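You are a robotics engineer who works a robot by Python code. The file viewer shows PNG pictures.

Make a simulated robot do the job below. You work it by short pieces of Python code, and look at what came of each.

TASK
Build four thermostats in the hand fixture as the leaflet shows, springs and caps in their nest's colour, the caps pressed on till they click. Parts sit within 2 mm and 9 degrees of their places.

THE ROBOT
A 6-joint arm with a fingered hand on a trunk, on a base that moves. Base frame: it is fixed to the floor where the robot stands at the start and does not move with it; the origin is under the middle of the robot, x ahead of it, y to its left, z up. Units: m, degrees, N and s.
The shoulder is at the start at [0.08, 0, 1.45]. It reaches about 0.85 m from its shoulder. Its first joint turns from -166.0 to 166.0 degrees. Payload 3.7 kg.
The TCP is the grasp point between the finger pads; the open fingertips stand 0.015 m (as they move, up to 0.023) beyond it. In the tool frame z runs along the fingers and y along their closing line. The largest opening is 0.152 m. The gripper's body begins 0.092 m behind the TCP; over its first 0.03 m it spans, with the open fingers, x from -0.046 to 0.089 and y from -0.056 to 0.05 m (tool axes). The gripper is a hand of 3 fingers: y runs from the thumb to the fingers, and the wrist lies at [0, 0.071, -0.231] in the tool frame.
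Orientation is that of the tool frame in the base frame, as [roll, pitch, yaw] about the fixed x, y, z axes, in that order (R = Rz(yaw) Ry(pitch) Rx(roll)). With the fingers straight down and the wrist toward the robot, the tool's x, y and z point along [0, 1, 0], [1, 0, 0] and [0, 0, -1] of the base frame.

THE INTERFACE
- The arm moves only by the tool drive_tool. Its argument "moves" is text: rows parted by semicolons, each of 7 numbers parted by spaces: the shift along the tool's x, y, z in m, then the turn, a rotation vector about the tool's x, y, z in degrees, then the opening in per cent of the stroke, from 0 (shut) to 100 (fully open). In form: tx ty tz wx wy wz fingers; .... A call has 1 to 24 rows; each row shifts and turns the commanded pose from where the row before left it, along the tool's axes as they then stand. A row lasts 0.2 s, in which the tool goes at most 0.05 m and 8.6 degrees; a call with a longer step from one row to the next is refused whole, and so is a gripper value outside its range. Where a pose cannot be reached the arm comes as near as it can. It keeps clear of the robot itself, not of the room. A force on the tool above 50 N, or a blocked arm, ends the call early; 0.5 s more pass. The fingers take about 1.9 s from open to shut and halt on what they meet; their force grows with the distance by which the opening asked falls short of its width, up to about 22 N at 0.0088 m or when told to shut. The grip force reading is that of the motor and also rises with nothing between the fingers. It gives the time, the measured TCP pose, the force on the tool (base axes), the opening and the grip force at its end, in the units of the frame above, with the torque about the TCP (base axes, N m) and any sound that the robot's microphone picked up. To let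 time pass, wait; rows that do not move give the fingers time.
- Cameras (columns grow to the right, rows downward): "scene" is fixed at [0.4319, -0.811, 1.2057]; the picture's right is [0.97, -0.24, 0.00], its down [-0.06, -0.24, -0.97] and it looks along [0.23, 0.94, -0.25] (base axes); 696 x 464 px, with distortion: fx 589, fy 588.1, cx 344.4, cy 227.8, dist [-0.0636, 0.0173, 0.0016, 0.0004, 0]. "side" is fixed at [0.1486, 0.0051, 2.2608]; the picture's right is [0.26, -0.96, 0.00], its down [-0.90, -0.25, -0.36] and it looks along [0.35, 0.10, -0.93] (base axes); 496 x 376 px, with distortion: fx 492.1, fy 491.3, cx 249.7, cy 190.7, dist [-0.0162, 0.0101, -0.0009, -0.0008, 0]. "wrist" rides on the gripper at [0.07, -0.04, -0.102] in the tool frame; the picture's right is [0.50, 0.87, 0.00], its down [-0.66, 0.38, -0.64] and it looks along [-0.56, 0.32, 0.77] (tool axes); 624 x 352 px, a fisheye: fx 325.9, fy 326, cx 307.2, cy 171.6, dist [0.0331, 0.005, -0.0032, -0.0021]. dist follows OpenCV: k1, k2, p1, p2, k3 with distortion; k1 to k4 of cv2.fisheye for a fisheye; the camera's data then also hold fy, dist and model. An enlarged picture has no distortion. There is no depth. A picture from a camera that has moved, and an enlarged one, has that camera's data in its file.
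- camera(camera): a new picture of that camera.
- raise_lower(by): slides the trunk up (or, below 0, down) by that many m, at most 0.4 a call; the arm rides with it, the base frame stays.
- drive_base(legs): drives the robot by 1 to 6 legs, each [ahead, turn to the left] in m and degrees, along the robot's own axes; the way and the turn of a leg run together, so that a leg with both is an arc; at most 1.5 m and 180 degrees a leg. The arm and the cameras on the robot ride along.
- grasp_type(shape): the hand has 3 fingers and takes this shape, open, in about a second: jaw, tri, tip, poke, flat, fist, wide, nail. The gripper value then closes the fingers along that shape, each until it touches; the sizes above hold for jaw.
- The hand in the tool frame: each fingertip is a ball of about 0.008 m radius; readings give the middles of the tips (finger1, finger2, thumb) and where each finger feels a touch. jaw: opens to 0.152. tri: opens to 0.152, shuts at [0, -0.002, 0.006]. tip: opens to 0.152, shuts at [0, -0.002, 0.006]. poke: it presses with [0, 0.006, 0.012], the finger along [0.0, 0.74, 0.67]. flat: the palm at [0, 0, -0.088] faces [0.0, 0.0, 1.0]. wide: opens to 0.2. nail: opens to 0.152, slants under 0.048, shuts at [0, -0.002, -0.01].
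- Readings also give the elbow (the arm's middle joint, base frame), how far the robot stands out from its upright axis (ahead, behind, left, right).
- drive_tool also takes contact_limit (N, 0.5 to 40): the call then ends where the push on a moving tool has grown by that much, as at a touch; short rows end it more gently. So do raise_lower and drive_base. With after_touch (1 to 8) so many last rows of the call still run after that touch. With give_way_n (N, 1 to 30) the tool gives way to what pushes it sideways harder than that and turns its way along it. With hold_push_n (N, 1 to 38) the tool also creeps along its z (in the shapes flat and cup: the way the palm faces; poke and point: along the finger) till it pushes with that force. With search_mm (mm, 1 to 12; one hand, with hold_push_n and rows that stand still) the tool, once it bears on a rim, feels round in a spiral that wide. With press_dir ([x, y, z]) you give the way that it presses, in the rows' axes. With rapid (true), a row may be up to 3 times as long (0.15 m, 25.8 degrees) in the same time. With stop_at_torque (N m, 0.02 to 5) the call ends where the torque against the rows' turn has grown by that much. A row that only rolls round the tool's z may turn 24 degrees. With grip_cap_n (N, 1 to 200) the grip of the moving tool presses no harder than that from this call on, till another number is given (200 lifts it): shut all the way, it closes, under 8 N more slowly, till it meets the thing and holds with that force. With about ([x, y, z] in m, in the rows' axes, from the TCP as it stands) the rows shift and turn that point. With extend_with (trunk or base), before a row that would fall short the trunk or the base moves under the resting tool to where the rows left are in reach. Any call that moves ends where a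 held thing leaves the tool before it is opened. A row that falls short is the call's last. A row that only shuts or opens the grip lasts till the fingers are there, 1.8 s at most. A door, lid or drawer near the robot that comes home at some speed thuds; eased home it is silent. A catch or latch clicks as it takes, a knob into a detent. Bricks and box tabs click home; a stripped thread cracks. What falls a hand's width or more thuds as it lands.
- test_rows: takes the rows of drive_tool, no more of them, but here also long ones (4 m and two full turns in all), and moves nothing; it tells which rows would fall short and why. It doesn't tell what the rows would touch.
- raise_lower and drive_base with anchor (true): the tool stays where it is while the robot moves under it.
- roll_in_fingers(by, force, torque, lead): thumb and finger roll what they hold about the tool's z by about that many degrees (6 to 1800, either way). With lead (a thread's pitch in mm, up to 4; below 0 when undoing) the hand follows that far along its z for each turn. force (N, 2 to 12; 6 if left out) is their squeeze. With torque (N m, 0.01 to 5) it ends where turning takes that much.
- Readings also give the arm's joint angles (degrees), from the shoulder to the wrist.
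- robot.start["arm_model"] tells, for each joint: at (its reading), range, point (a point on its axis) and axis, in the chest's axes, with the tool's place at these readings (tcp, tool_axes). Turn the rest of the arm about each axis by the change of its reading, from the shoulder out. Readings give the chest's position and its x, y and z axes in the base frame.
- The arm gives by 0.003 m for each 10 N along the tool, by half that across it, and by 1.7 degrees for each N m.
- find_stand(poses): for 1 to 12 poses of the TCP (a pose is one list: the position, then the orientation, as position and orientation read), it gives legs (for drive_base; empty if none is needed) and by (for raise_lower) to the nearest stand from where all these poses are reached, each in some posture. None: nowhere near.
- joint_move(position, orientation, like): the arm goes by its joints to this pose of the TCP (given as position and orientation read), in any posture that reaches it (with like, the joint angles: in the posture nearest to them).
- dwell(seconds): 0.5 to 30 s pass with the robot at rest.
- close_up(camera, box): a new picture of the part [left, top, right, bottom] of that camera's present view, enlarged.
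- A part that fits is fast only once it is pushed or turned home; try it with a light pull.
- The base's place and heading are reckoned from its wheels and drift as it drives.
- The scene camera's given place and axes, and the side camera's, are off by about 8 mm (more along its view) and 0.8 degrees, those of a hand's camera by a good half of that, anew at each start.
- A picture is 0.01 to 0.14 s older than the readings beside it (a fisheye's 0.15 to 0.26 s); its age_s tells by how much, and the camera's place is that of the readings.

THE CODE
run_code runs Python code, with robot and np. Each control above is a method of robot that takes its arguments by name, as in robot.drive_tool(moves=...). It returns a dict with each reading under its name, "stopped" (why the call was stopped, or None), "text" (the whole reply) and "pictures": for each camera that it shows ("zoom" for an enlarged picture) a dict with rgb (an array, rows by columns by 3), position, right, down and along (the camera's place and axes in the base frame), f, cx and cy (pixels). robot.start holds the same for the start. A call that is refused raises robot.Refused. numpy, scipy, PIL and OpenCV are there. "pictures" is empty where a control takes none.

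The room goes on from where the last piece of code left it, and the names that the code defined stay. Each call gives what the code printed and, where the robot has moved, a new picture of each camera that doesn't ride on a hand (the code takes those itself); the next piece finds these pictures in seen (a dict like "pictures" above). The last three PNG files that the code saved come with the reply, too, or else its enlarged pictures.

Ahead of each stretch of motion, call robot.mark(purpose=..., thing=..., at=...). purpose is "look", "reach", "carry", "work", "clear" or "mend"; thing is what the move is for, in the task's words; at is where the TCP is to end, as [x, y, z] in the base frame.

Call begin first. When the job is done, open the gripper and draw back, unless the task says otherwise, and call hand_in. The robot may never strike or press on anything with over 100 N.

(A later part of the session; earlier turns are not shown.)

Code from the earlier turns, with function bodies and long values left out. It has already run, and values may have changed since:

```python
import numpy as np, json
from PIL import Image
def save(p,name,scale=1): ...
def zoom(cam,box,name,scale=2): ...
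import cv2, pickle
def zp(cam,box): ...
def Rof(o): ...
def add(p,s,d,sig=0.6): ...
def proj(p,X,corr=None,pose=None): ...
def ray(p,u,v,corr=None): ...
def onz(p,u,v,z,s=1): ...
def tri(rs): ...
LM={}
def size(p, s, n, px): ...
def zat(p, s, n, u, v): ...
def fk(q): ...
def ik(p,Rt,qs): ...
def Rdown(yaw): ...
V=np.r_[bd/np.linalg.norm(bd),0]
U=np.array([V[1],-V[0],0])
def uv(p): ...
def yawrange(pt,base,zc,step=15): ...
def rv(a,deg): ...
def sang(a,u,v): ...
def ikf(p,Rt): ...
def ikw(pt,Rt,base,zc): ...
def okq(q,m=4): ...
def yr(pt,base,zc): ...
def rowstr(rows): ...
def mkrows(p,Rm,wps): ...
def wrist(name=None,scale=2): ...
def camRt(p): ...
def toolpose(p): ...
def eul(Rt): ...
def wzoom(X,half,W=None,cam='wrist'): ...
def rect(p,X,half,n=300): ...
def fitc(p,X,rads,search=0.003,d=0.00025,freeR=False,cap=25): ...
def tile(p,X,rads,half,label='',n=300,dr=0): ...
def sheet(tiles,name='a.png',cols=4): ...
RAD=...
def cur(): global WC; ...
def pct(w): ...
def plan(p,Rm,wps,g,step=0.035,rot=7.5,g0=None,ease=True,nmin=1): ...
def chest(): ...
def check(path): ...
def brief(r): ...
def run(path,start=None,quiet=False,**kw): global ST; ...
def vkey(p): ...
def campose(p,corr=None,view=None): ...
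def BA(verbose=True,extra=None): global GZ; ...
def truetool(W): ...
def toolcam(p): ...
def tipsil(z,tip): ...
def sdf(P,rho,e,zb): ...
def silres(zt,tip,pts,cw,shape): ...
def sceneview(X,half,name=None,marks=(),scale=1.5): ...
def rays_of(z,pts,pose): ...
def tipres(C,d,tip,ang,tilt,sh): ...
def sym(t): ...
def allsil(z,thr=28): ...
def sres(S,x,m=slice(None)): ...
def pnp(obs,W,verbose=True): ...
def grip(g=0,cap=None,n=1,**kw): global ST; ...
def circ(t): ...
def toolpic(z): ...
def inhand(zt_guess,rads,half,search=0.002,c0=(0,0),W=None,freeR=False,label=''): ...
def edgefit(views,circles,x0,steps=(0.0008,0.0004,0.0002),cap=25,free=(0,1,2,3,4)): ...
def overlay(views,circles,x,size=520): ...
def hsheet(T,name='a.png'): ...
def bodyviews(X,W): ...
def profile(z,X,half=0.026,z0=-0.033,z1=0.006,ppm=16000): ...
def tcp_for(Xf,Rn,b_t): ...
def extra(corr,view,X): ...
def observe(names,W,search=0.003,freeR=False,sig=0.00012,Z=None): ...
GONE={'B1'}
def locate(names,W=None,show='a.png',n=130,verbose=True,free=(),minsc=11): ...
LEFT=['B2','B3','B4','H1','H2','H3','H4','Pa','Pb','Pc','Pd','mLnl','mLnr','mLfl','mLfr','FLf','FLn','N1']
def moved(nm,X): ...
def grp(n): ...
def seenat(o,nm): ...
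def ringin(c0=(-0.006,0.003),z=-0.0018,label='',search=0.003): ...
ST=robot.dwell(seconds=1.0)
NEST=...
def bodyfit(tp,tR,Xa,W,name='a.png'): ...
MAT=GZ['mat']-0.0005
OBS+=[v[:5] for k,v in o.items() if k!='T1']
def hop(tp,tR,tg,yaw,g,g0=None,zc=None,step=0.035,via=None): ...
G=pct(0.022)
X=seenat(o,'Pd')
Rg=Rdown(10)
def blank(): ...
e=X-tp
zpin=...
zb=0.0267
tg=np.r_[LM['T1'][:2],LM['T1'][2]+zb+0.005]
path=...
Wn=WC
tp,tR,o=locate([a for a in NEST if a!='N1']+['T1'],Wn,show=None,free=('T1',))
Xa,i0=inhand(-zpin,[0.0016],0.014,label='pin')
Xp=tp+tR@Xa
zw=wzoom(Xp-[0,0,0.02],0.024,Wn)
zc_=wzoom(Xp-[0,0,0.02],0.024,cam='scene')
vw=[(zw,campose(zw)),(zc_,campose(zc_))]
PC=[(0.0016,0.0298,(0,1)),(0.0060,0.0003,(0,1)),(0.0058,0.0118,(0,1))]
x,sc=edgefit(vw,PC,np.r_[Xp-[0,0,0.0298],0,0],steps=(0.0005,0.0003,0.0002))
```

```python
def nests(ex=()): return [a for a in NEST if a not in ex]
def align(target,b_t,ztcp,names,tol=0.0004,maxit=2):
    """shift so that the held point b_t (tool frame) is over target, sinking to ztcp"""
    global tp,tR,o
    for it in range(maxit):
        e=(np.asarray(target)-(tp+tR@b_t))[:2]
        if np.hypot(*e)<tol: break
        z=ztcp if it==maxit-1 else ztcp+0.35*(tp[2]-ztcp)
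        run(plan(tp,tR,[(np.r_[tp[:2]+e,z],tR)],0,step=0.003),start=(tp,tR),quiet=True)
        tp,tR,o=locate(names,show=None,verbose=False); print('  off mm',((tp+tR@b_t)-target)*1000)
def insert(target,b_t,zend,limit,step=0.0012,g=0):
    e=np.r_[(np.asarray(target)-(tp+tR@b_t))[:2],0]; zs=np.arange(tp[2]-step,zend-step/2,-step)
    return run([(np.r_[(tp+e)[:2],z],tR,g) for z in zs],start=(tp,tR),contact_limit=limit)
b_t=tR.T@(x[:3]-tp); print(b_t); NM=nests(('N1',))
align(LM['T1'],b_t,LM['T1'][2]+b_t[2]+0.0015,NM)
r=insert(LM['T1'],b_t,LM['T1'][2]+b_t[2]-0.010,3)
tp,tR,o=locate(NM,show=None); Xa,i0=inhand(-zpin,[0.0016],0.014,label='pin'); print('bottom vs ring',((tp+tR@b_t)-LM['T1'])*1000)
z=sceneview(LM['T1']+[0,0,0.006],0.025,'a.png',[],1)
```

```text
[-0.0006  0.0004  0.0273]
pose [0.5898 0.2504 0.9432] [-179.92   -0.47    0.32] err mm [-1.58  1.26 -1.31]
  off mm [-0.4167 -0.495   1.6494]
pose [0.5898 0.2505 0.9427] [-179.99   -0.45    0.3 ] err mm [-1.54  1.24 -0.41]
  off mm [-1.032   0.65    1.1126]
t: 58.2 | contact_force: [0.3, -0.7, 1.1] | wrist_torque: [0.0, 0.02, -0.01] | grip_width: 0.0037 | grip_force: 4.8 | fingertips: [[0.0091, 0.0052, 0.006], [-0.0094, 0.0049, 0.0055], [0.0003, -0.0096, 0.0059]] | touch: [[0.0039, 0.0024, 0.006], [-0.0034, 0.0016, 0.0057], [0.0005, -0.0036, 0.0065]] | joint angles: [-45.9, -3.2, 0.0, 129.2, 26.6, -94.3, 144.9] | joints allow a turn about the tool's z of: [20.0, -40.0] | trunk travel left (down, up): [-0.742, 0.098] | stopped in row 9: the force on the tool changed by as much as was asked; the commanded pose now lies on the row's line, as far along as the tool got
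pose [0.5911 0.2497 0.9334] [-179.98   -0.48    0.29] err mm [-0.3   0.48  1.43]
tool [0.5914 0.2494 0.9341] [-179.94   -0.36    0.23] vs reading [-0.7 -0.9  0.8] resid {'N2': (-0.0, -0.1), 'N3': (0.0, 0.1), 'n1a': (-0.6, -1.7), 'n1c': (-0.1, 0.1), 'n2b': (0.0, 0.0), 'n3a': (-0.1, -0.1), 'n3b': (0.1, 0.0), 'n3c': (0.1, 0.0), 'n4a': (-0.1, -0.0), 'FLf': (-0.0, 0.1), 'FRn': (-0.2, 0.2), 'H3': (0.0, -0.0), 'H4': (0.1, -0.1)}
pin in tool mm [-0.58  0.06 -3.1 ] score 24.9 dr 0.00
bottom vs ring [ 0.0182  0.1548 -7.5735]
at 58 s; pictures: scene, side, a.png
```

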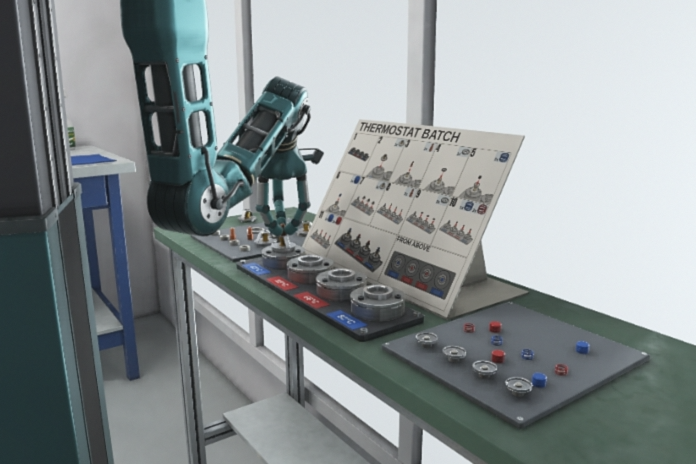

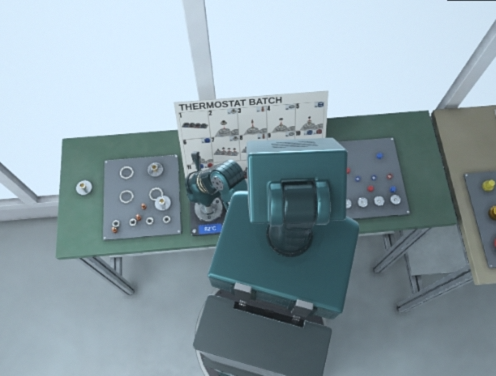

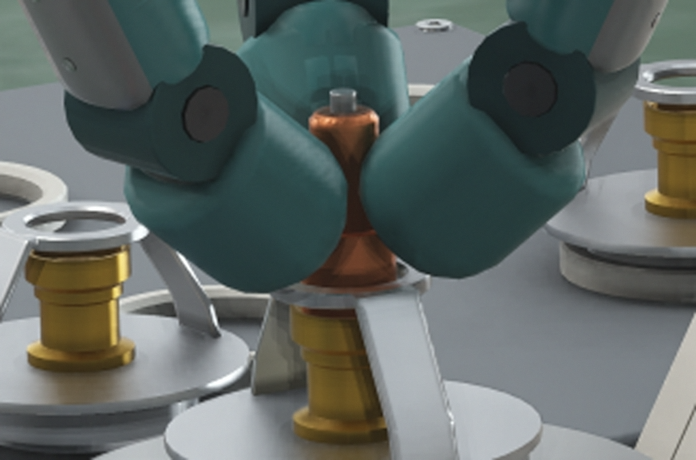

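```python
RAD['n']=[0.0049,(0.0022,0,-1)]
robot.mark(purpose='clear',thing='copper piston (first)',at=list(tp+[0,0,0.03]))
G=pct(0.024)
r=run([(tp+[0,0,0.0003],tR,G)]*3+[(tp+[0,0,dz],tR,G) for dz in (0.006,0.018,0.03)],start=(tp,tR),quiet=True); Wn=WC
LM['P1']=LM['T1']+[0,0,0.0298-0.0073]
tp,tR,o=locate(nests(('N1',))+['T1','P1'],Wn,show='b.png',free=('P1','T1'),minsc=8)
zc_=wzoom(LM['T1']+[0,0,0.006],0.022,cam='scene'); Image.fromarray(profile(zc_,LM['T1'],half=0.016,z0=-0.012,z1=0.026)).save('a.png')
```

```text
pose [0.5916 0.25   0.9626] [-179.97   -0.43    0.31] err mm [ 0.18  0.62 -1.53]
tool [0.5911 0.2479 0.9623] [-179.82   -0.47    0.2 ] vs reading [-1.1 -1.8  1.9] resid {'N2': (-0.1, 0.0), 'N3': (0.0, 0.1), 'N4': (-0.1, 0.0), 'n1a': (-0.4, 0.2), 'n1b': (0.0, 0.1), 'n1c': (0.1, 0.1), 'n2b': (0.0, -0.1), 'n2c': (0.2, 0.1), 'n3a': (-0.1, -0.1), 'n3b': (0.1, -0.0), 'n3c': (0.1, -0.1), 'n4a': (-0.1, -0.1), 'n4c': (0.2, -0.2), 'FRn': (-0.0, 0.3), 'mLnr': (-0.2, 0.2), 'H3': (0.0, -0.1), 'H4': (0.0, -0.2), 'mRnl': (-0.1, -0.1), 'T1': (0.0, 0.2), 'P1': (-0.6, 0.2)}
at 61 s; pictures: scene, side, b.png, a.png
```

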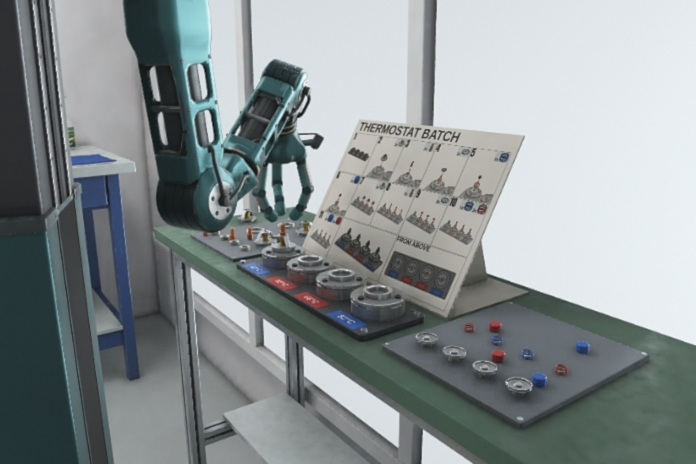

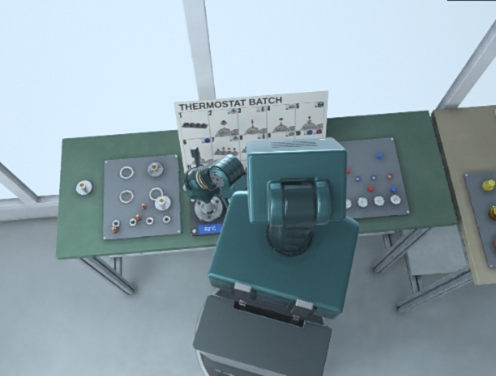

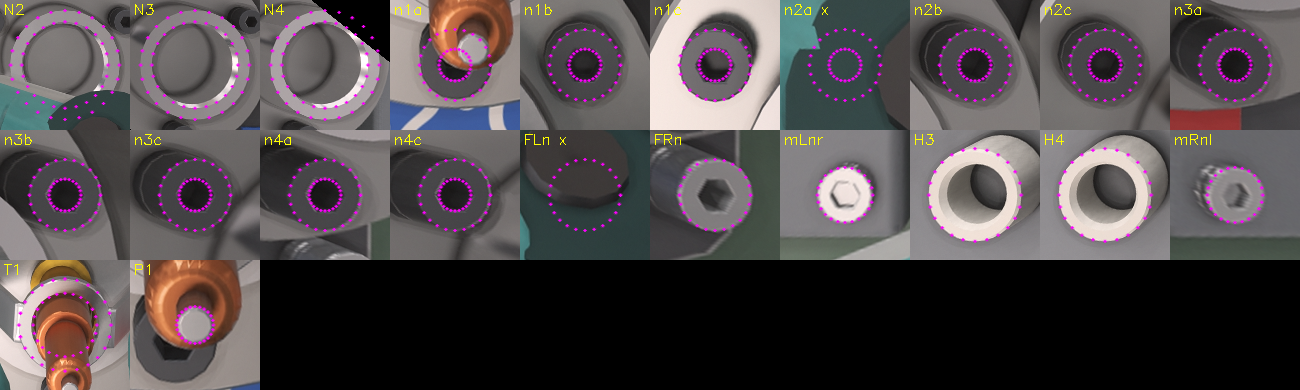

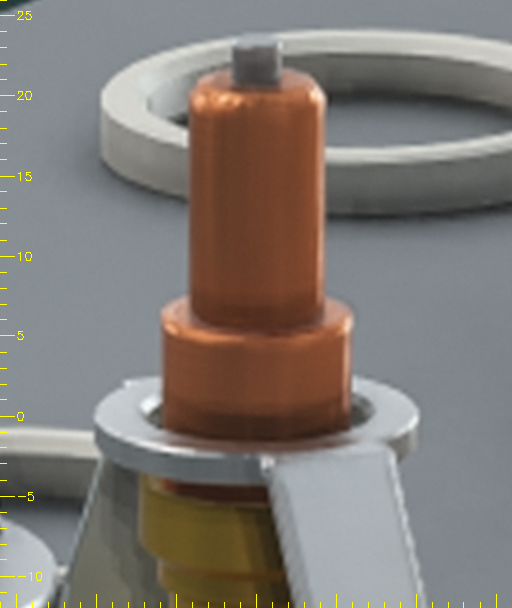

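```python
LM['P1']=LM['T1']+[0,0,0.0234]; LM['P1']=seenat(o,'P1'); print(LM['P1']-LM['T1'])
OBS+=[v[:5] for k,v in o.items() if k not in('T1','P1','n1a')]
s=BA(extra=extra,verbose=False); MAT=GZ['mat']-0.0005; print({g:round(float(v),4) for g,v in GZ.items()},LM['N1'],LM['T1'])
T=[]
for n,h in (('D4',0.017),('S4',0.010),('CB2',0.011)):
    X0=np.r_[LM[n][:2],MAT]; z=wzoom(X0+[0,0,0.006],0.018,cam='scene'); T.append(profile(z,X0,half=h,z0=-0.006,z1=0.021,ppm=18000))
hsheet(T)
```

```text
[-0.0001  0.0005  0.0234]
{'B': 0.887, 'C': 0.8682, 'D': 0.8702, 'F': 0.8637, 'H': 0.8655, 'L': 0.8604, 'N': 0.8935, 'P': 0.8876, 'S': 0.8656, 'mat': 0.8586, 'n': 0.8897} [0.5915 0.25   0.8935] [0.591  0.2488 0.9143]
at 61 s; pictures: a.png
```

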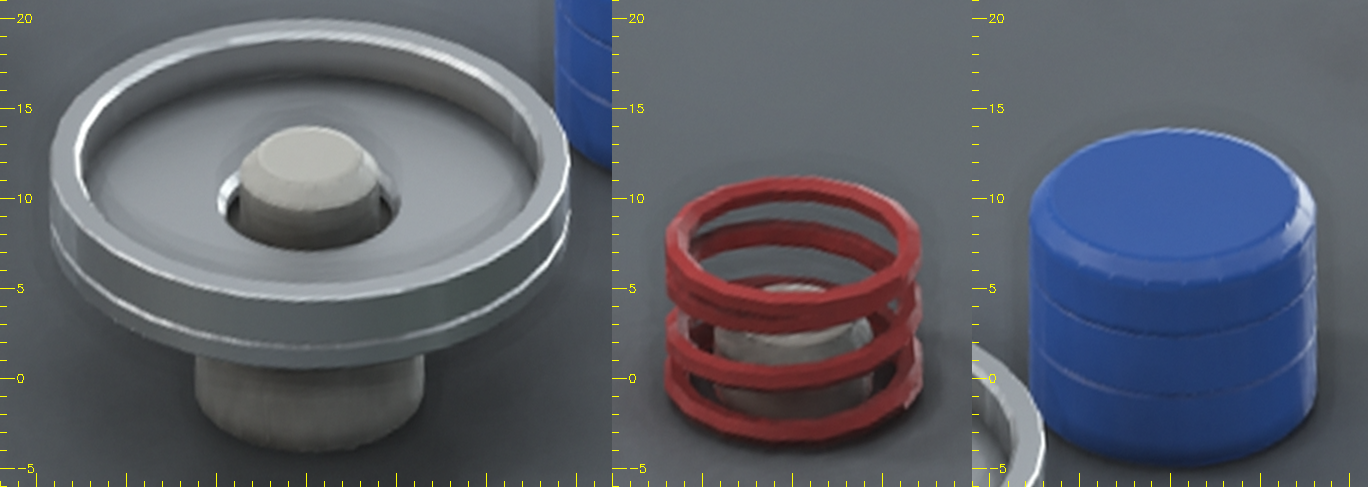

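```python
LM['T1']=LM['N1']+[0.0001,0.0003,0.0214]; LM['P1']=LM['T1']+[-0.0001,0.0005,0.0234]; LM['Bx']=LM['Bx']+[0.0006,0.0015,0.0006]
tp,tR,o=locate(nests(('N1',))+['T1','P1'],Wn,show=None,free=('P1','T1'),minsc=8)
def route(tp,tR,pts,yaw,g,g0=None,step=0.04,rot=7.8,zc=None):
    """polyline pts; yaw follows the arm's feasible band"""
    b,z0=chest(); zc=zc or z0; P=np.array([tp]+[np.asarray(p,float) for p in pts]); S=np.r_[0,np.cumsum(np.linalg.norm(np.diff(P,axis=0),axis=1))]
    ss=np.unique(np.r_[np.linspace(0,S[-1],40),S]); Q=np.array([np.interp(ss,S,P[:,i]) for i in range(3)]).T
    hs=np.r_[0,np.cumsum(np.linalg.norm(np.diff(Q[:,:2],axis=0),axis=1))]; y0=eul(tR)[2]; Y=y0+(yaw-y0)*hs/max(hs[-1],1e-9); lo=[];hi=[]
    for q,y in zip(Q,Y):
        ys=[a for a in np.arange(y-60,y+61,3) if okq(ikw(q,Rdown(a),b,zc),3)]
        lo.append(min(ys) if ys else y); hi.append(max(ys) if ys else y)
    lo=np.array(lo); hi=np.array(hi)
    for it in range(30):
        Y[1:-1]=np.clip(Y[1:-1],lo[1:-1],hi[1:-1])
        if it<29:
            w=np.diff(hs)+1e-6; Y[1:-1]=0.5*Y[1:-1]+0.5*(Y[:-2]*w[1:]+Y[2:]*w[:-1])/(w[1:]+w[:-1])
    path=plan(tp,tR,[(q,float(y)) for q,y in zip(Q[1:],Y[1:])],g,step=step,rot=rot,g0=g0); bad=check(path)
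    if bad: print('CHECK',bad)
    return path,bad
def at(n,z,du=0,dv=0): return np.r_[(LM[n]+du*U+dv*V)[:2],z]
RIGHT=['D1','D2','D3','D4','S1','S2','S3','S4','CR1','CR2','CB1','CB2','mRnl','mRnr','mRfl','mRfr','FRf','FRn','N4','n4a','n4b','n4c','N3']
RAD['D']=[(0.0143,-0.0001,0),(0.0128,-0.0001,0)]; RAD['S']=[(0.0070,0.0003,0),(0.0058,0.0003,0)]; RAD['C']=[(0.0070,0.0002,0)]
G=pct(0.040); tg=at('D1',0.903)
path,bad=route(tp,tR,[at('N1',0.962,0,-0.03),at('N2',0.935),at('N4',0.925),at('D1',0.915,0.002,0.02),tg],-82,G,g0=pct(0.024)); print(len(path)); assert not bad
robot.mark(purpose='reach',thing='valve disc (first)',at=list(at('D1',0.875)))
r=run(path,start=(tp,tR),quiet=True); Wn=WC; save(Wn,'b.png',1.2)
tp,tR,o=locate(RIGHT,Wn,minsc=8)
```

```text
tool [0.5915 0.2492 0.9621] [-179.89   -0.43    0.24] vs reading [-0.7 -0.5  1.7] resid {'N2': (-0.0, 0.0), 'N3': (-0.0, 0.0), 'N4': (0.0, 0.0), 'n1a': (-0.2, 0.1), 'n1b': (0.0, 0.0), 'n1c': (0.2, -0.0), 'n2b': (-0.0, -0.0), 'n2c': (-0.1, 0.1), 'n3a': (-0.0, -0.0), 'n3b': (0.1, -0.0), 'n3c': (0.0, -0.1), 'n4a': (-0.0, -0.0), 'n4c': (0.0, -0.0), 'FRn': (0.0, 0.1), 'mLnr': (-0.0, 0.1), 'H3': (-0.0, -0.0), 'H4': (-0.0, -0.0), 'mRnl': (-0.0, -0.0), 'T1': (0.2, 0.2), 'P1': (0.3, 0.0)}
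12
pose [ 0.7148 -0.1428  0.9054] [179.72   0.07 -82.14] err mm [-3.24 -1.13  2.38]
tool [ 0.7165 -0.1399  0.9056] [179.6    0.34 -81.81] vs reading [0.3 3.1 0.9] resid {'D1': (0.1, 0.1), 'D2': (-0.1, -0.0), 'S1': (-0.1, -0.1), 'CR1': (-0.1, 0.5), 'mRnl': (0.1, -0.1), 'FRf': (-0.1, -0.1), 'FRn': (-0.1, -0.1), 'N4': (0.1, 0.0), 'n4a': (0.1, 0.0), 'n4b': (0.0, -0.0), 'n4c': (0.1, 0.2), 'N3': (-0.0, -0.1)}
at 64 s; pictures: scene, side, b.png, a.png
```

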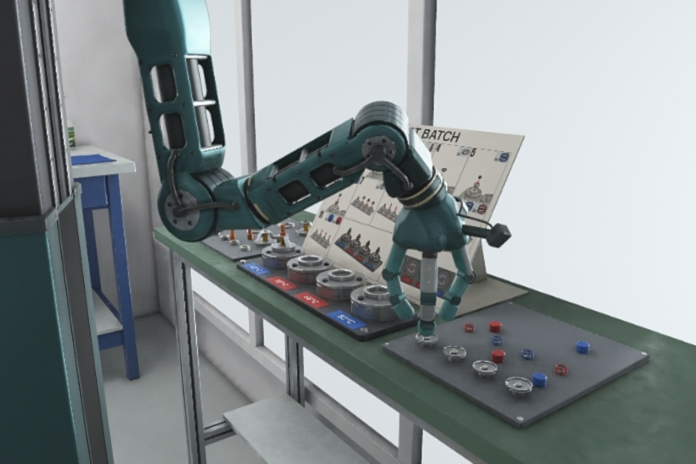

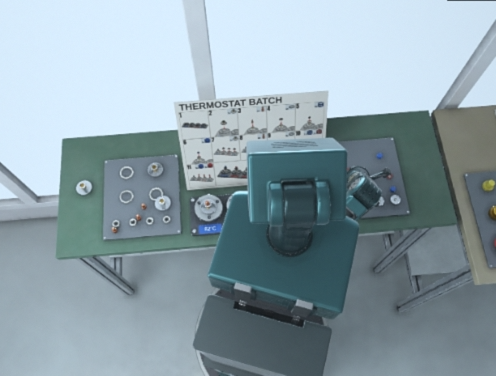

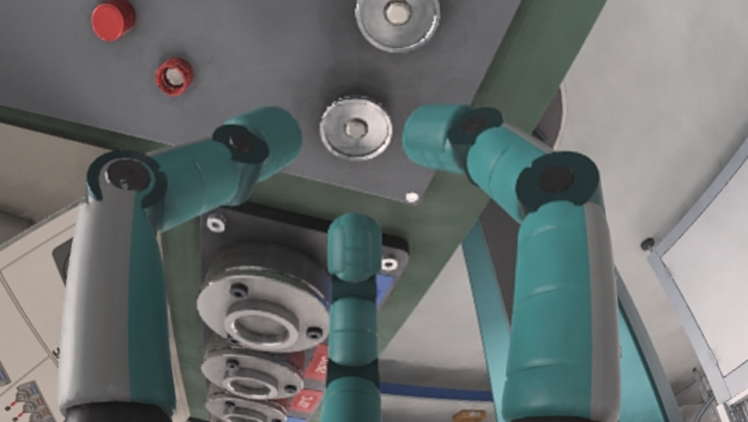

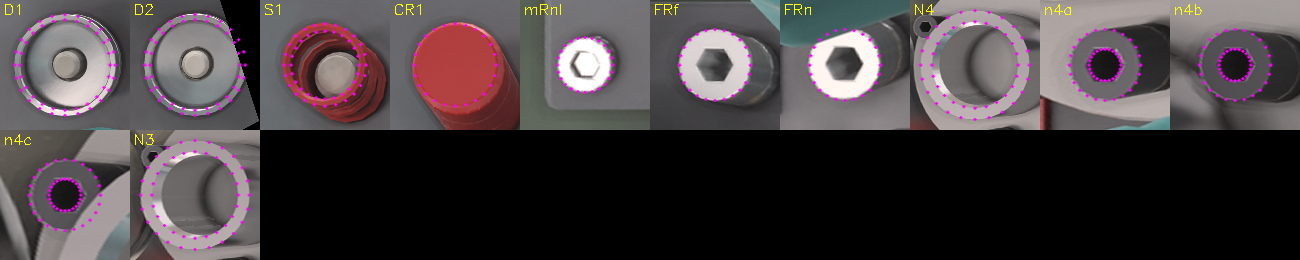

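```python
def descend(X,zs,g,names,free=(),Rg=None,show=None):
    global tp,tR,o
    for i,z in enumerate(zs):
        R_=tR if Rg is None or i>0 else Rg
        w=[(np.r_[X[:2],z],R_)]
        if tp[2]-z>0.012: w=[(np.r_[X[:2],z+0.45*(tp[2]-z)],R_)]+w
        run(plan(tp,tR,w,g,step=0.009 if tp[2]-z>0.012 else 0.004),start=(tp,tR),quiet=True)
        tp,tR,o=locate(names,show=show,free=free,verbose=False,minsc=8); print('  tool-target mm',((tp-np.r_[X[:2],z])*1000).round(2),eul(tR).round(1))
X=seenat(o,'D1'); OBS+=[v[:5] for k,v in o.items() if k[0] not in 'DSC']
descend(X,[0.882,MAT+0.0169],G,RIGHT,free=('D1',))
print(ST['contact_force'])
robot.mark(purpose='work',thing='valve disc (first): grip',at=list(tp))
r=grip(0,3,n=2); print(circ(r['fingertips']))
tp,tR,o=locate(RIGHT,show=None,free=('D1',),minsc=8); zd=tp[2]-LM['D1'][2]; print('rim top under TCP',zd)
Xa,i0=inhand(zd,RAD['D'],0.02,label='disc')
z=sceneview(LM['D1'],0.03,None,[]); hsheet([cv2.resize(i0,(460,460)),z['rgb']])
```

```text
pose [ 0.7196 -0.1416  0.8796] [179.74  -0.07 -81.87] err mm [ 1.51 -0.01 -2.4 ]
  tool-target mm [ 0.95  1.31 -1.28] [179.5  -0.  -81.8]
pose [ 0.7183 -0.1435  0.8758] [179.79  -0.02 -81.96] err mm [ 0.19 -1.93  0.86]
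  tool-target mm [0.68 1.42 0.91] [179.5  -0.  -81.7]
[-0.3, -1.0, 1.1]
t: 67.1 | contact_force: [0.2, 1.0, 0.7] | mean force: [-0.17, 0.04, 0.72] | wrist_torque: [0.0, -0.03, 0.0] | grip_width: 0.0235 | grip_force: 2.6 | fingertips: [[0.0135, 0.0083, 0.0048], [-0.0141, 0.0073, 0.0055], [0.0001, -0.0185, 0.0051]] | joint angles: [33.6, -2.0, 0.0, 114.1, 25.5, -81.2, 141.3] | joints allow a turn about the tool's z of: [20.0, -60.0] | trunk travel left (down, up): [-0.742, 0.098]
(array([ 0.    , -0.0017]), np.float64(0.01677758086474134))
tool [ 0.7177 -0.1408  0.8747] [179.49  -0.03 -81.75] vs reading [0.9 3.2 1.9] resid {'D1': (1.5, 0.6), 'D2': (-0.0, -0.0), 'S1': (-0.0, 0.0), 'CR1': (-0.0, 0.4), 'mRnl': (0.1, -0.1), 'FRf': (-0.1, -0.1), 'FRn': (-0.0, 0.1), 'N4': (0.1, -0.1), 'n4a': (0.0, -0.0), 'n4b': (-0.0, -0.0), 'n4c': (0.0, 0.2)}
rim top under TCP 0.0044371316240228165
disc in tool mm [-0.79 -0.54  4.44] score 38.5 dr 0.00
at 67 s; pictures: scene, side, a.png
```

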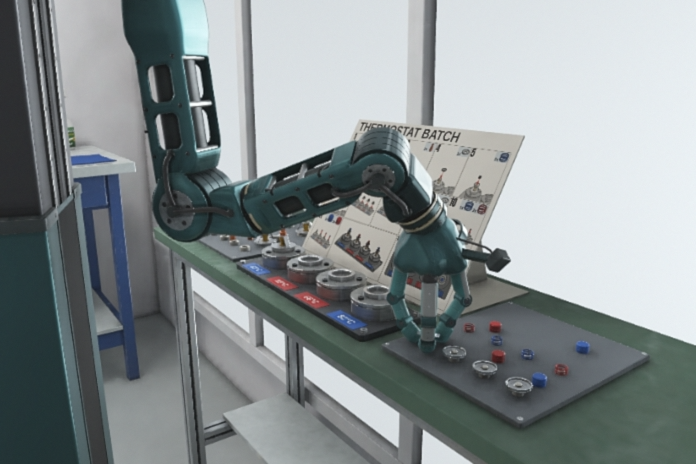

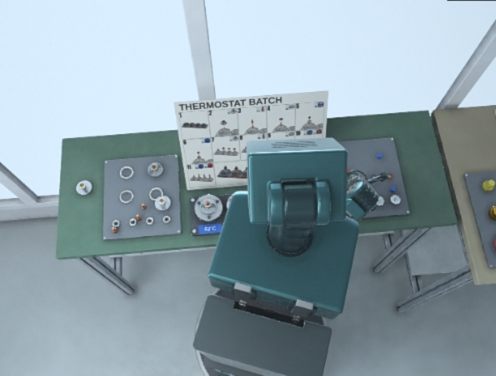

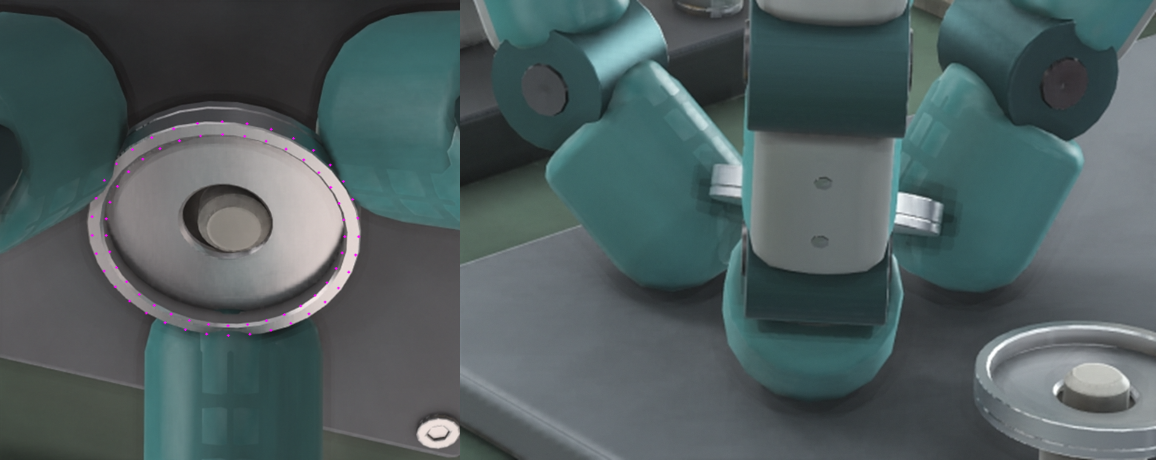

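```python
Wn=wrist(); zw=wzoom(tp,0.035,Wn); z=sceneview(LM['D1']+[0,0,0.005],0.03,None,[]); zs=wzoom(LM['D1'],0.05,cam='side')
hsheet([cv2.resize(zw['rgb'],(560,560)),cv2.resize(z['rgb'],(847,560))]); print(robot.camera(camera='wrist')['text'])
```

```text
taken
at 67 s; pictures: a.png
```

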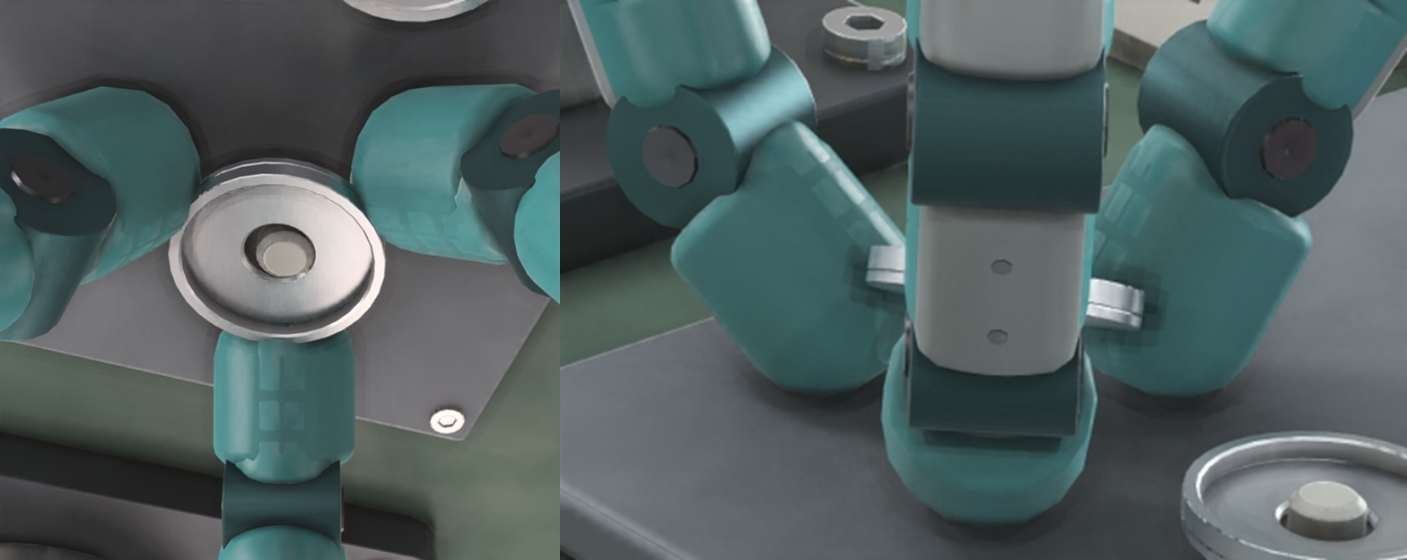

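```python
ST=robot.dwell(seconds=0.5); brief(ST); print(circ(ST['fingertips']))
Wn=wrist(); tp,tR,o=locate([a for a in RIGHT if a!='D1'],Wn,show=None,verbose=False,minsc=8)
DC=[(0.0143,0.0042,(0,1)),(0.0128,0.0042,(0,)),(0.0049,0.0017,(0,)),(0.0144,0.0011,(0,1))]
def discfit(X0,W,starts=([0,0],[0,6],[5,5],[-5,5]),name='a.png'):
    zw=wzoom(X0,0.026,W); zc_=wzoom(X0,0.026,cam='scene'); vw=[(zw,campose(zw)),(zc_,campose(zc_))]
    res=[edgefit(vw,DC,np.r_[X0,np.radians(t)],steps=(0.0007,0.0004,0.0002)) for t in starts]
    for x,sc in res: print(x[:3],np.degrees(x[3:]).round(1),round(float(sc),1))
    x=max(res,key=lambda a:a[1])[0]; hsheet(overlay(vw,DC,x,500),name); return x
x=discfit(LM['D1']-[0,0,0.0035],Wn); print('in tool',tR.T@(x[:3]-tp)*1000,'vs peg',(x[:3]-LM['D1'])*1000)
```

```text
t: 67.6 | contact_force: [-0.7, -1.1, 0.7] | mean force: [0.08, -0.25, 0.28] | wrist_torque: [0.0, 0.01, 0.01] | grip_width: 0.0142 | grip_force: 0.0 | fingertips: [[0.0136, 0.0075, 0.0058], [-0.0121, 0.0074, 0.0067], [0.0002, -0.0166, 0.0058]] | touch: [[0.0065, 0.0036, 0.0048], -, -] | joint angles: [33.6, -2.0, 0.0, 114.1, 25.5, -81.2, 141.3] | trunk travel left (down, up): [-0.742, 0.098]
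(array([ 0.0008, -0.0011]), np.float64(0.015461910441312149))
[ 0.7135 -0.1448  0.8685] [-2.  10.3] 62.0
[ 0.7135 -0.1448  0.8685] [-1.9 10.5] 62.1
[ 0.7135 -0.1448  0.8685] [-1.9 10.6] 62.1
[ 0.7135 -0.144   0.8684] [-13.4  12.3] 64.6
in tool [2.5536 4.5357 6.2259] vs peg [-4.5041 -2.3083 -1.8788]
at 68 s; pictures: scene, side, a.png
```

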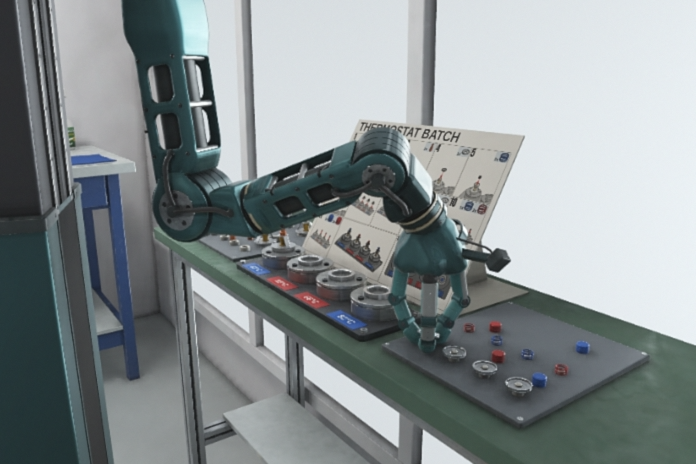

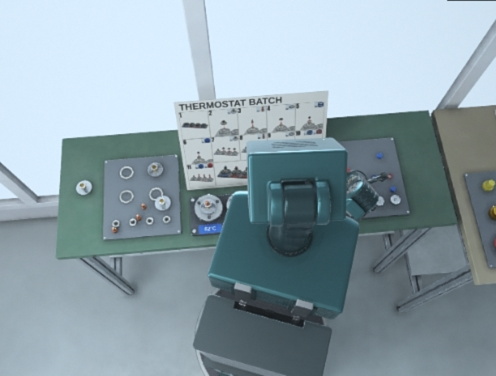

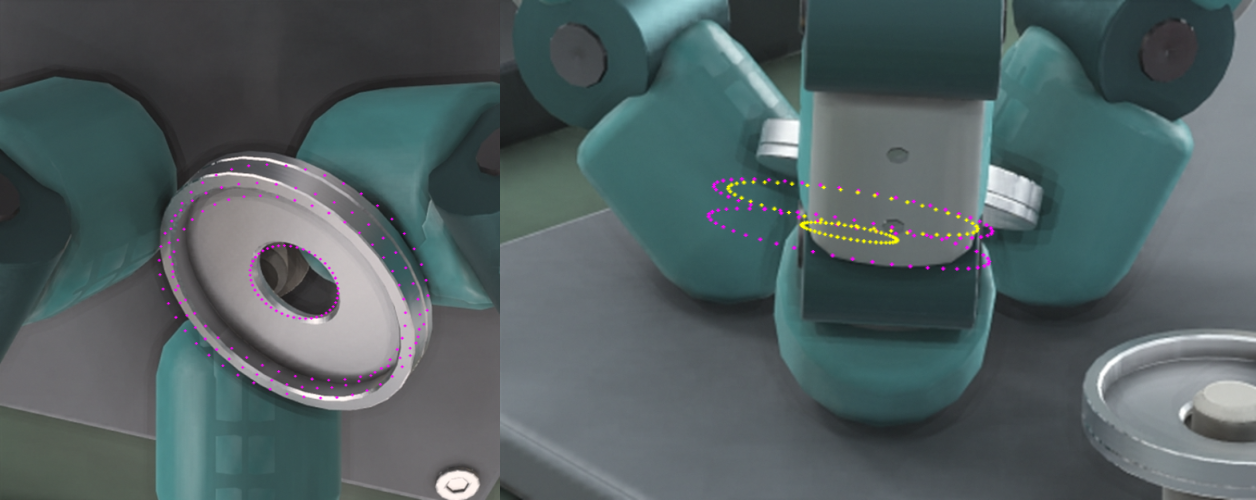

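```python
zw=wzoom(tp,0.03,Wn); zc_=wzoom(tp,0.026,cam='scene'); vw=[(zw,campose(zw)),(zc_,campose(zc_))]
res=[]
for dz in (0.003,0.005):
  for t in ([-12,12],[-20,15],[-15,20]):
    res.append(edgefit(vw,DC,np.r_[LM['D1'][:2]+[0.0,-0.002],LM['D1'][2]+dz-0.002,np.radians(t)],steps=(0.0012,0.0007,0.0004,0.0002)))
for x,sc in res: print(x[:3],np.degrees(x[3:]).round(1),round(float(sc),1))
x=max(res,key=lambda a:a[1])[0]; hsheet(overlay(vw,DC,x,500)); print('in tool',tR.T@(x[:3]-tp)*1000,'vs peg top',(x[:3]-LM['D1'])*1000,'tool vs peg',(tp-LM['D1'])*1000)
```

```text
[ 0.7168 -0.1485  0.8761] [-17.1  19.2] 80.6
[ 0.7156 -0.1474  0.8742] [-21.7  20.5] 82.0
[ 0.7155 -0.1472  0.8738] [-21.5  20.8] 80.1
[ 0.7168 -0.1484  0.876 ] [-17.1  19.1] 80.7
[ 0.7167 -0.1487  0.8761] [-22.5  21.4] 95.1
[ 0.7163 -0.149   0.8757] [-25.5  22.3] 93.9
in tool [ 7.7176  2.1823 -1.5922] vs peg top [-1.3691 -7.0694  5.9206] tool vs peg [-0.3301  0.8791  4.3077]
at 68 s; pictures: a.png
```

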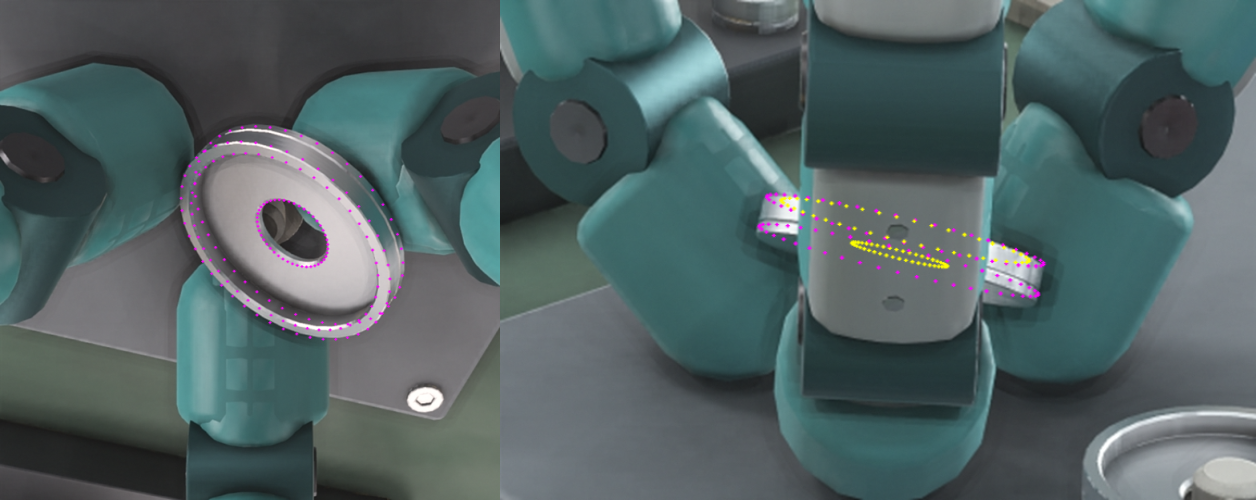

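```python
robot.mark(purpose='mend',thing='valve disc (first): back onto its peg',at=list(tp))
ST=robot.drive_tool(moves=rowstr([[0,0,0,0,0,0,pct(w)] for w in (0.019,0.0225,0.026,0.0295,0.033,0.033,0.033)])); brief(ST); print(circ(ST['fingertips']))
Wn=wrist(); tp,tR,o=locate([a for a in RIGHT if a!='D1'],Wn,show=None,verbose=False,minsc=8)
def discfit(starts,W,name='a.png',ref=None):
    X0=np.array(starts[0][:3]); zw=wzoom(X0,0.034,W); zc_=wzoom(X0,0.028,cam='scene'); vw=[(zw,campose(zw)),(zc_,campose(zc_))]
    res=[edgefit(vw,DC,np.r_[t[:3],np.radians(t[3:])],steps=(0.0012,0.0007,0.0004,0.0002)) for t in starts]
    res.sort(key=lambda a:-a[1])
    for x,sc in res[:3]: print(((x[:3]-ref)*1000).round(1),np.degrees(x[3:]).round(1),round(float(sc),1))
    x=res[0][0]; hsheet(overlay(vw,DC,x,500),name); return x
PEG=LM['D1'].copy()
x=discfit([np.r_[PEG+d,t] for d,t in [([-0.001,-0.006,0.003],[-15,8]),([0,-0.003,0.001],[-15,8]),([0,0,-0.004],[0,0]),([-0.001,-0.007,0.002],[-8,3]),([0,0,-0.002],[-15,8])]],Wn,ref=PEG)
```

```text
t: 69.4 | contact_force: [-1.1, 0.3, 0.0] | mean force: [-0.11, -0.07, 0.33] | wrist_torque: [0.01, 0.05, -0.02] | grip_width: 0.0339 | grip_force: 0.0 | fingertips: [[0.0211, 0.0121, 0.0064], [-0.0209, 0.0122, 0.006], [-0.0003, -0.0252, 0.0057]] | joint angles: [33.6, -2.0, 0.0, 114.1, 25.5, -81.2, 141.3] | joints allow a turn about the tool's z of: [20.0, -60.0] | trunk travel left (down, up): [-0.742, 0.098]
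(array([ 0.0001, -0.0006]), np.float64(0.02457961050737562))
[-1.4 -4.7  1.2] [-8.1  4.1] 106.5
[-1.4 -4.7  1.2] [-8.1  4.1] 106.4
[-1.4 -4.7  1.1] [-8.1  4. ] 106.3
at 69 s; pictures: scene, side, a.png
```

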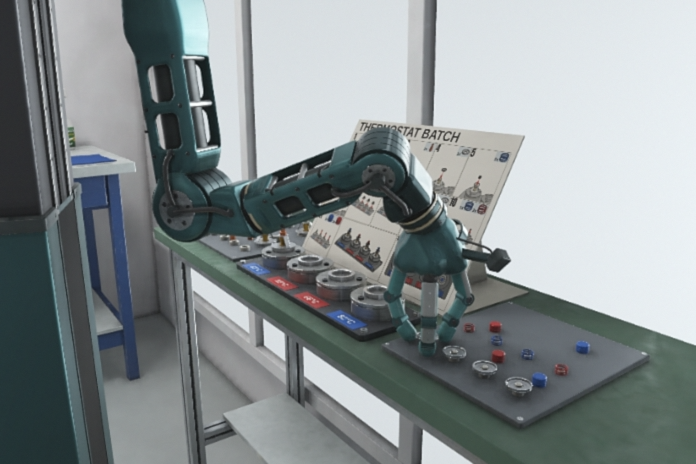

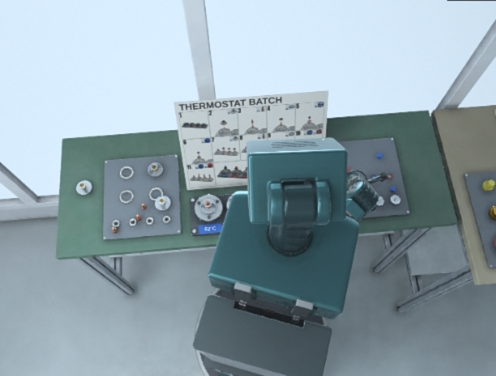

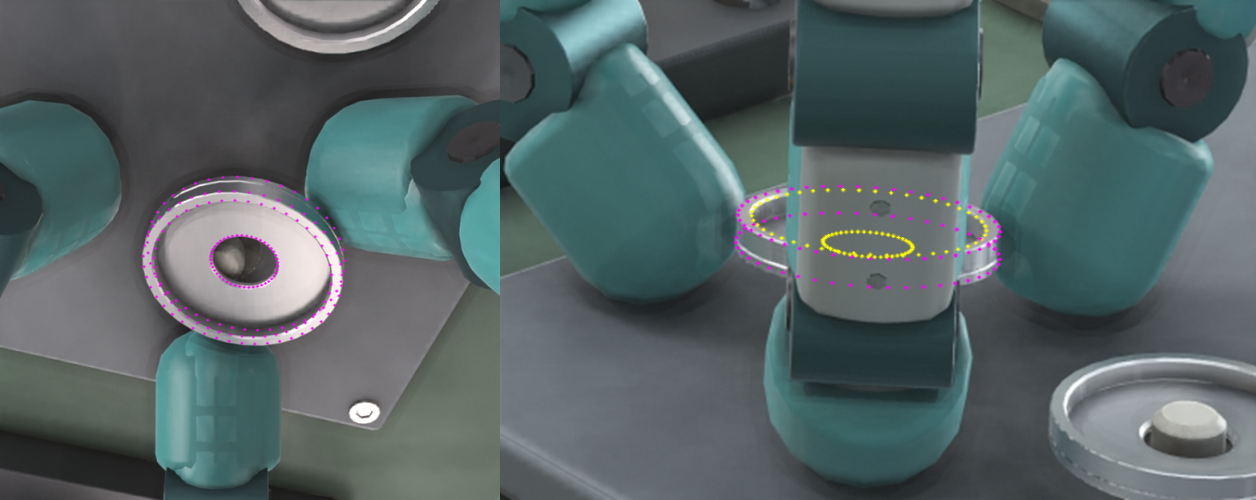

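```python
G=pct(0.033); e=np.array([0.0013,0.0044,0.0003])
robot.mark(purpose='mend',thing='valve disc (first): back onto its peg',at=list(tp+e))
r=run([(tp+e*f,tR,G) for f in (0.2,0.45,0.7,0.9,1.0)],start=(tp,tR),quiet=True)
Wn=wrist(); tp,tR,o=locate([a for a in RIGHT if a!='D1'],Wn,show=None,verbose=False,minsc=8); print((tp-PEG)*1000)
x=discfit([np.r_[PEG+d,t] for d,t in [([0,-0.002,0.001],[-8,4]),([0,0,-0.002],[-15,6]),([0,0,-0.004],[0,0]),([0,0,-0.001],[-20,8])]],Wn,ref=PEG)
```

```text
pose [ 0.7202 -0.1407  0.8753] [179.8   -0.05 -81.9 ] err mm [ 1.19 -4.25  0.33]
[2.0041 4.0401 5.1443]
[ 0.   0.6 -3. ] [-11.    5.5] 105.0
[ 0.1  0.6 -2.8] [-11.1   5.2] 104.9
[-0.1  0.8 -3.2] [-10.8   5.6] 104.9
at 71 s; pictures: scene, side, a.png
```

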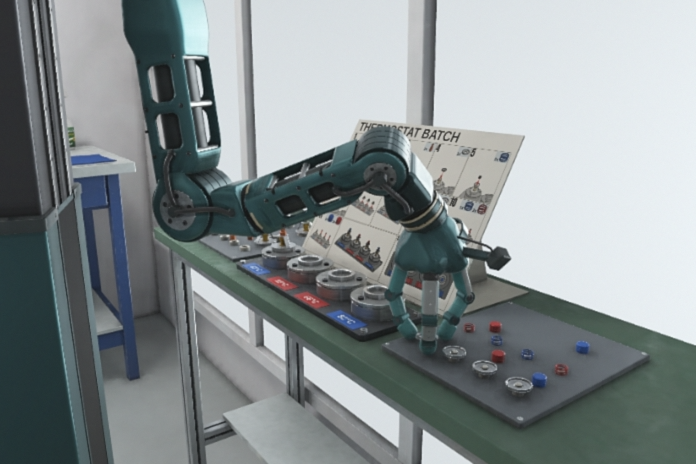

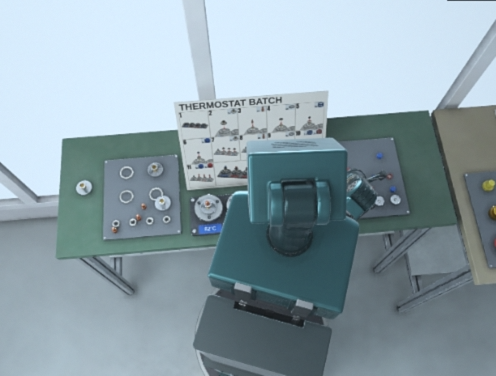

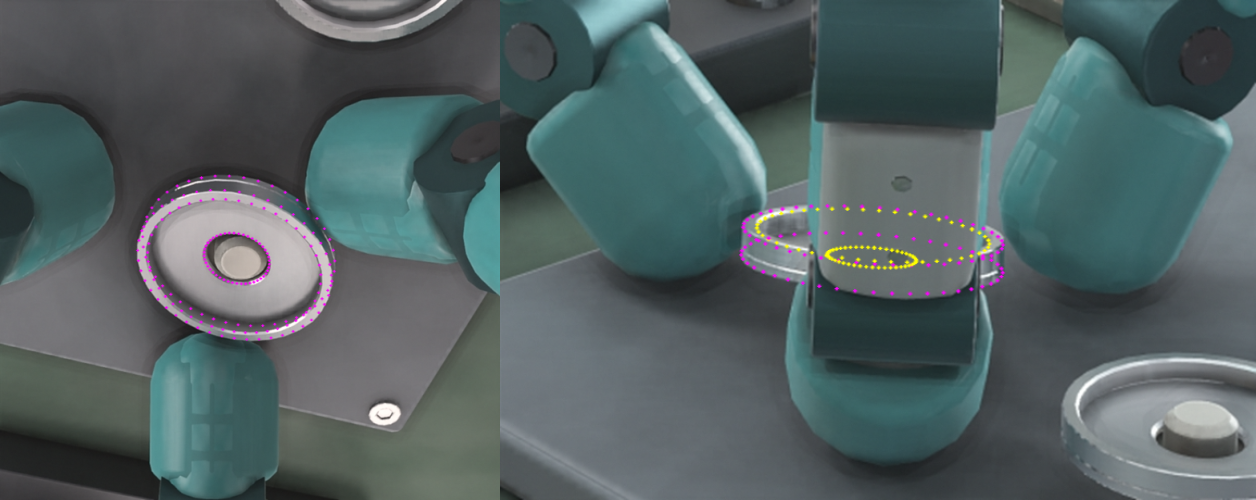

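```python
RN=[a for a in RIGHT if a!='D1']
tg=np.r_[PEG[:2],MAT+0.0168]
robot.mark(purpose='mend',thing='valve disc (first): grip anew',at=list(tg))
r=run(plan(tp,tR,[(tg,tR)],G,step=0.002),start=(tp,tR))
Wn=wrist(); tp,tR,o=locate(RN,Wn,show=None,verbose=False,minsc=8); print('tool-peg',(tp-PEG)*1000,eul(tR))
x=discfit([np.r_[PEG+d,t] for d,t in [([0,0,-0.004],[0,0]),([0,0,-0.003],[-8,4])]],Wn,ref=PEG); print('disc in tool',tR.T@(x[:3]-tp)*1000)
```

```text
t: 71.6 | contact_force: [0.2, 0.3, 0.0] | wrist_torque: [-0.02, -0.02, -0.02] | grip_width: 0.0342 | grip_force: 0.0 | fingertips: [[0.0221, 0.0132, 0.0067], [-0.0209, 0.0122, 0.006], [-0.0003, -0.0252, 0.0057]] | joint angles: [33.4, -1.9, 0.0, 114.1, 25.4, -81.2, 141.5] | joints allow a turn about the tool's z of: [20.0, -60.0] | trunk travel left (down, up): [-0.742, 0.098]
pose [ 0.7188 -0.1421  0.8771] [179.74   0.02 -81.89] err mm [ 0.71 -0.42  2.25]
tool-peg [0.8489 2.5028 5.0937] [179.5426  -0.0287 -81.7189]
[ 0.1  0.8 -4. ] [1.  0.5] 109.1
[ 0.   0.9 -4.2] [1.3 0.7] 107.6
disc in tool [1.5903 0.932  9.082 ]
at 72 s; pictures: scene, side, a.png
```

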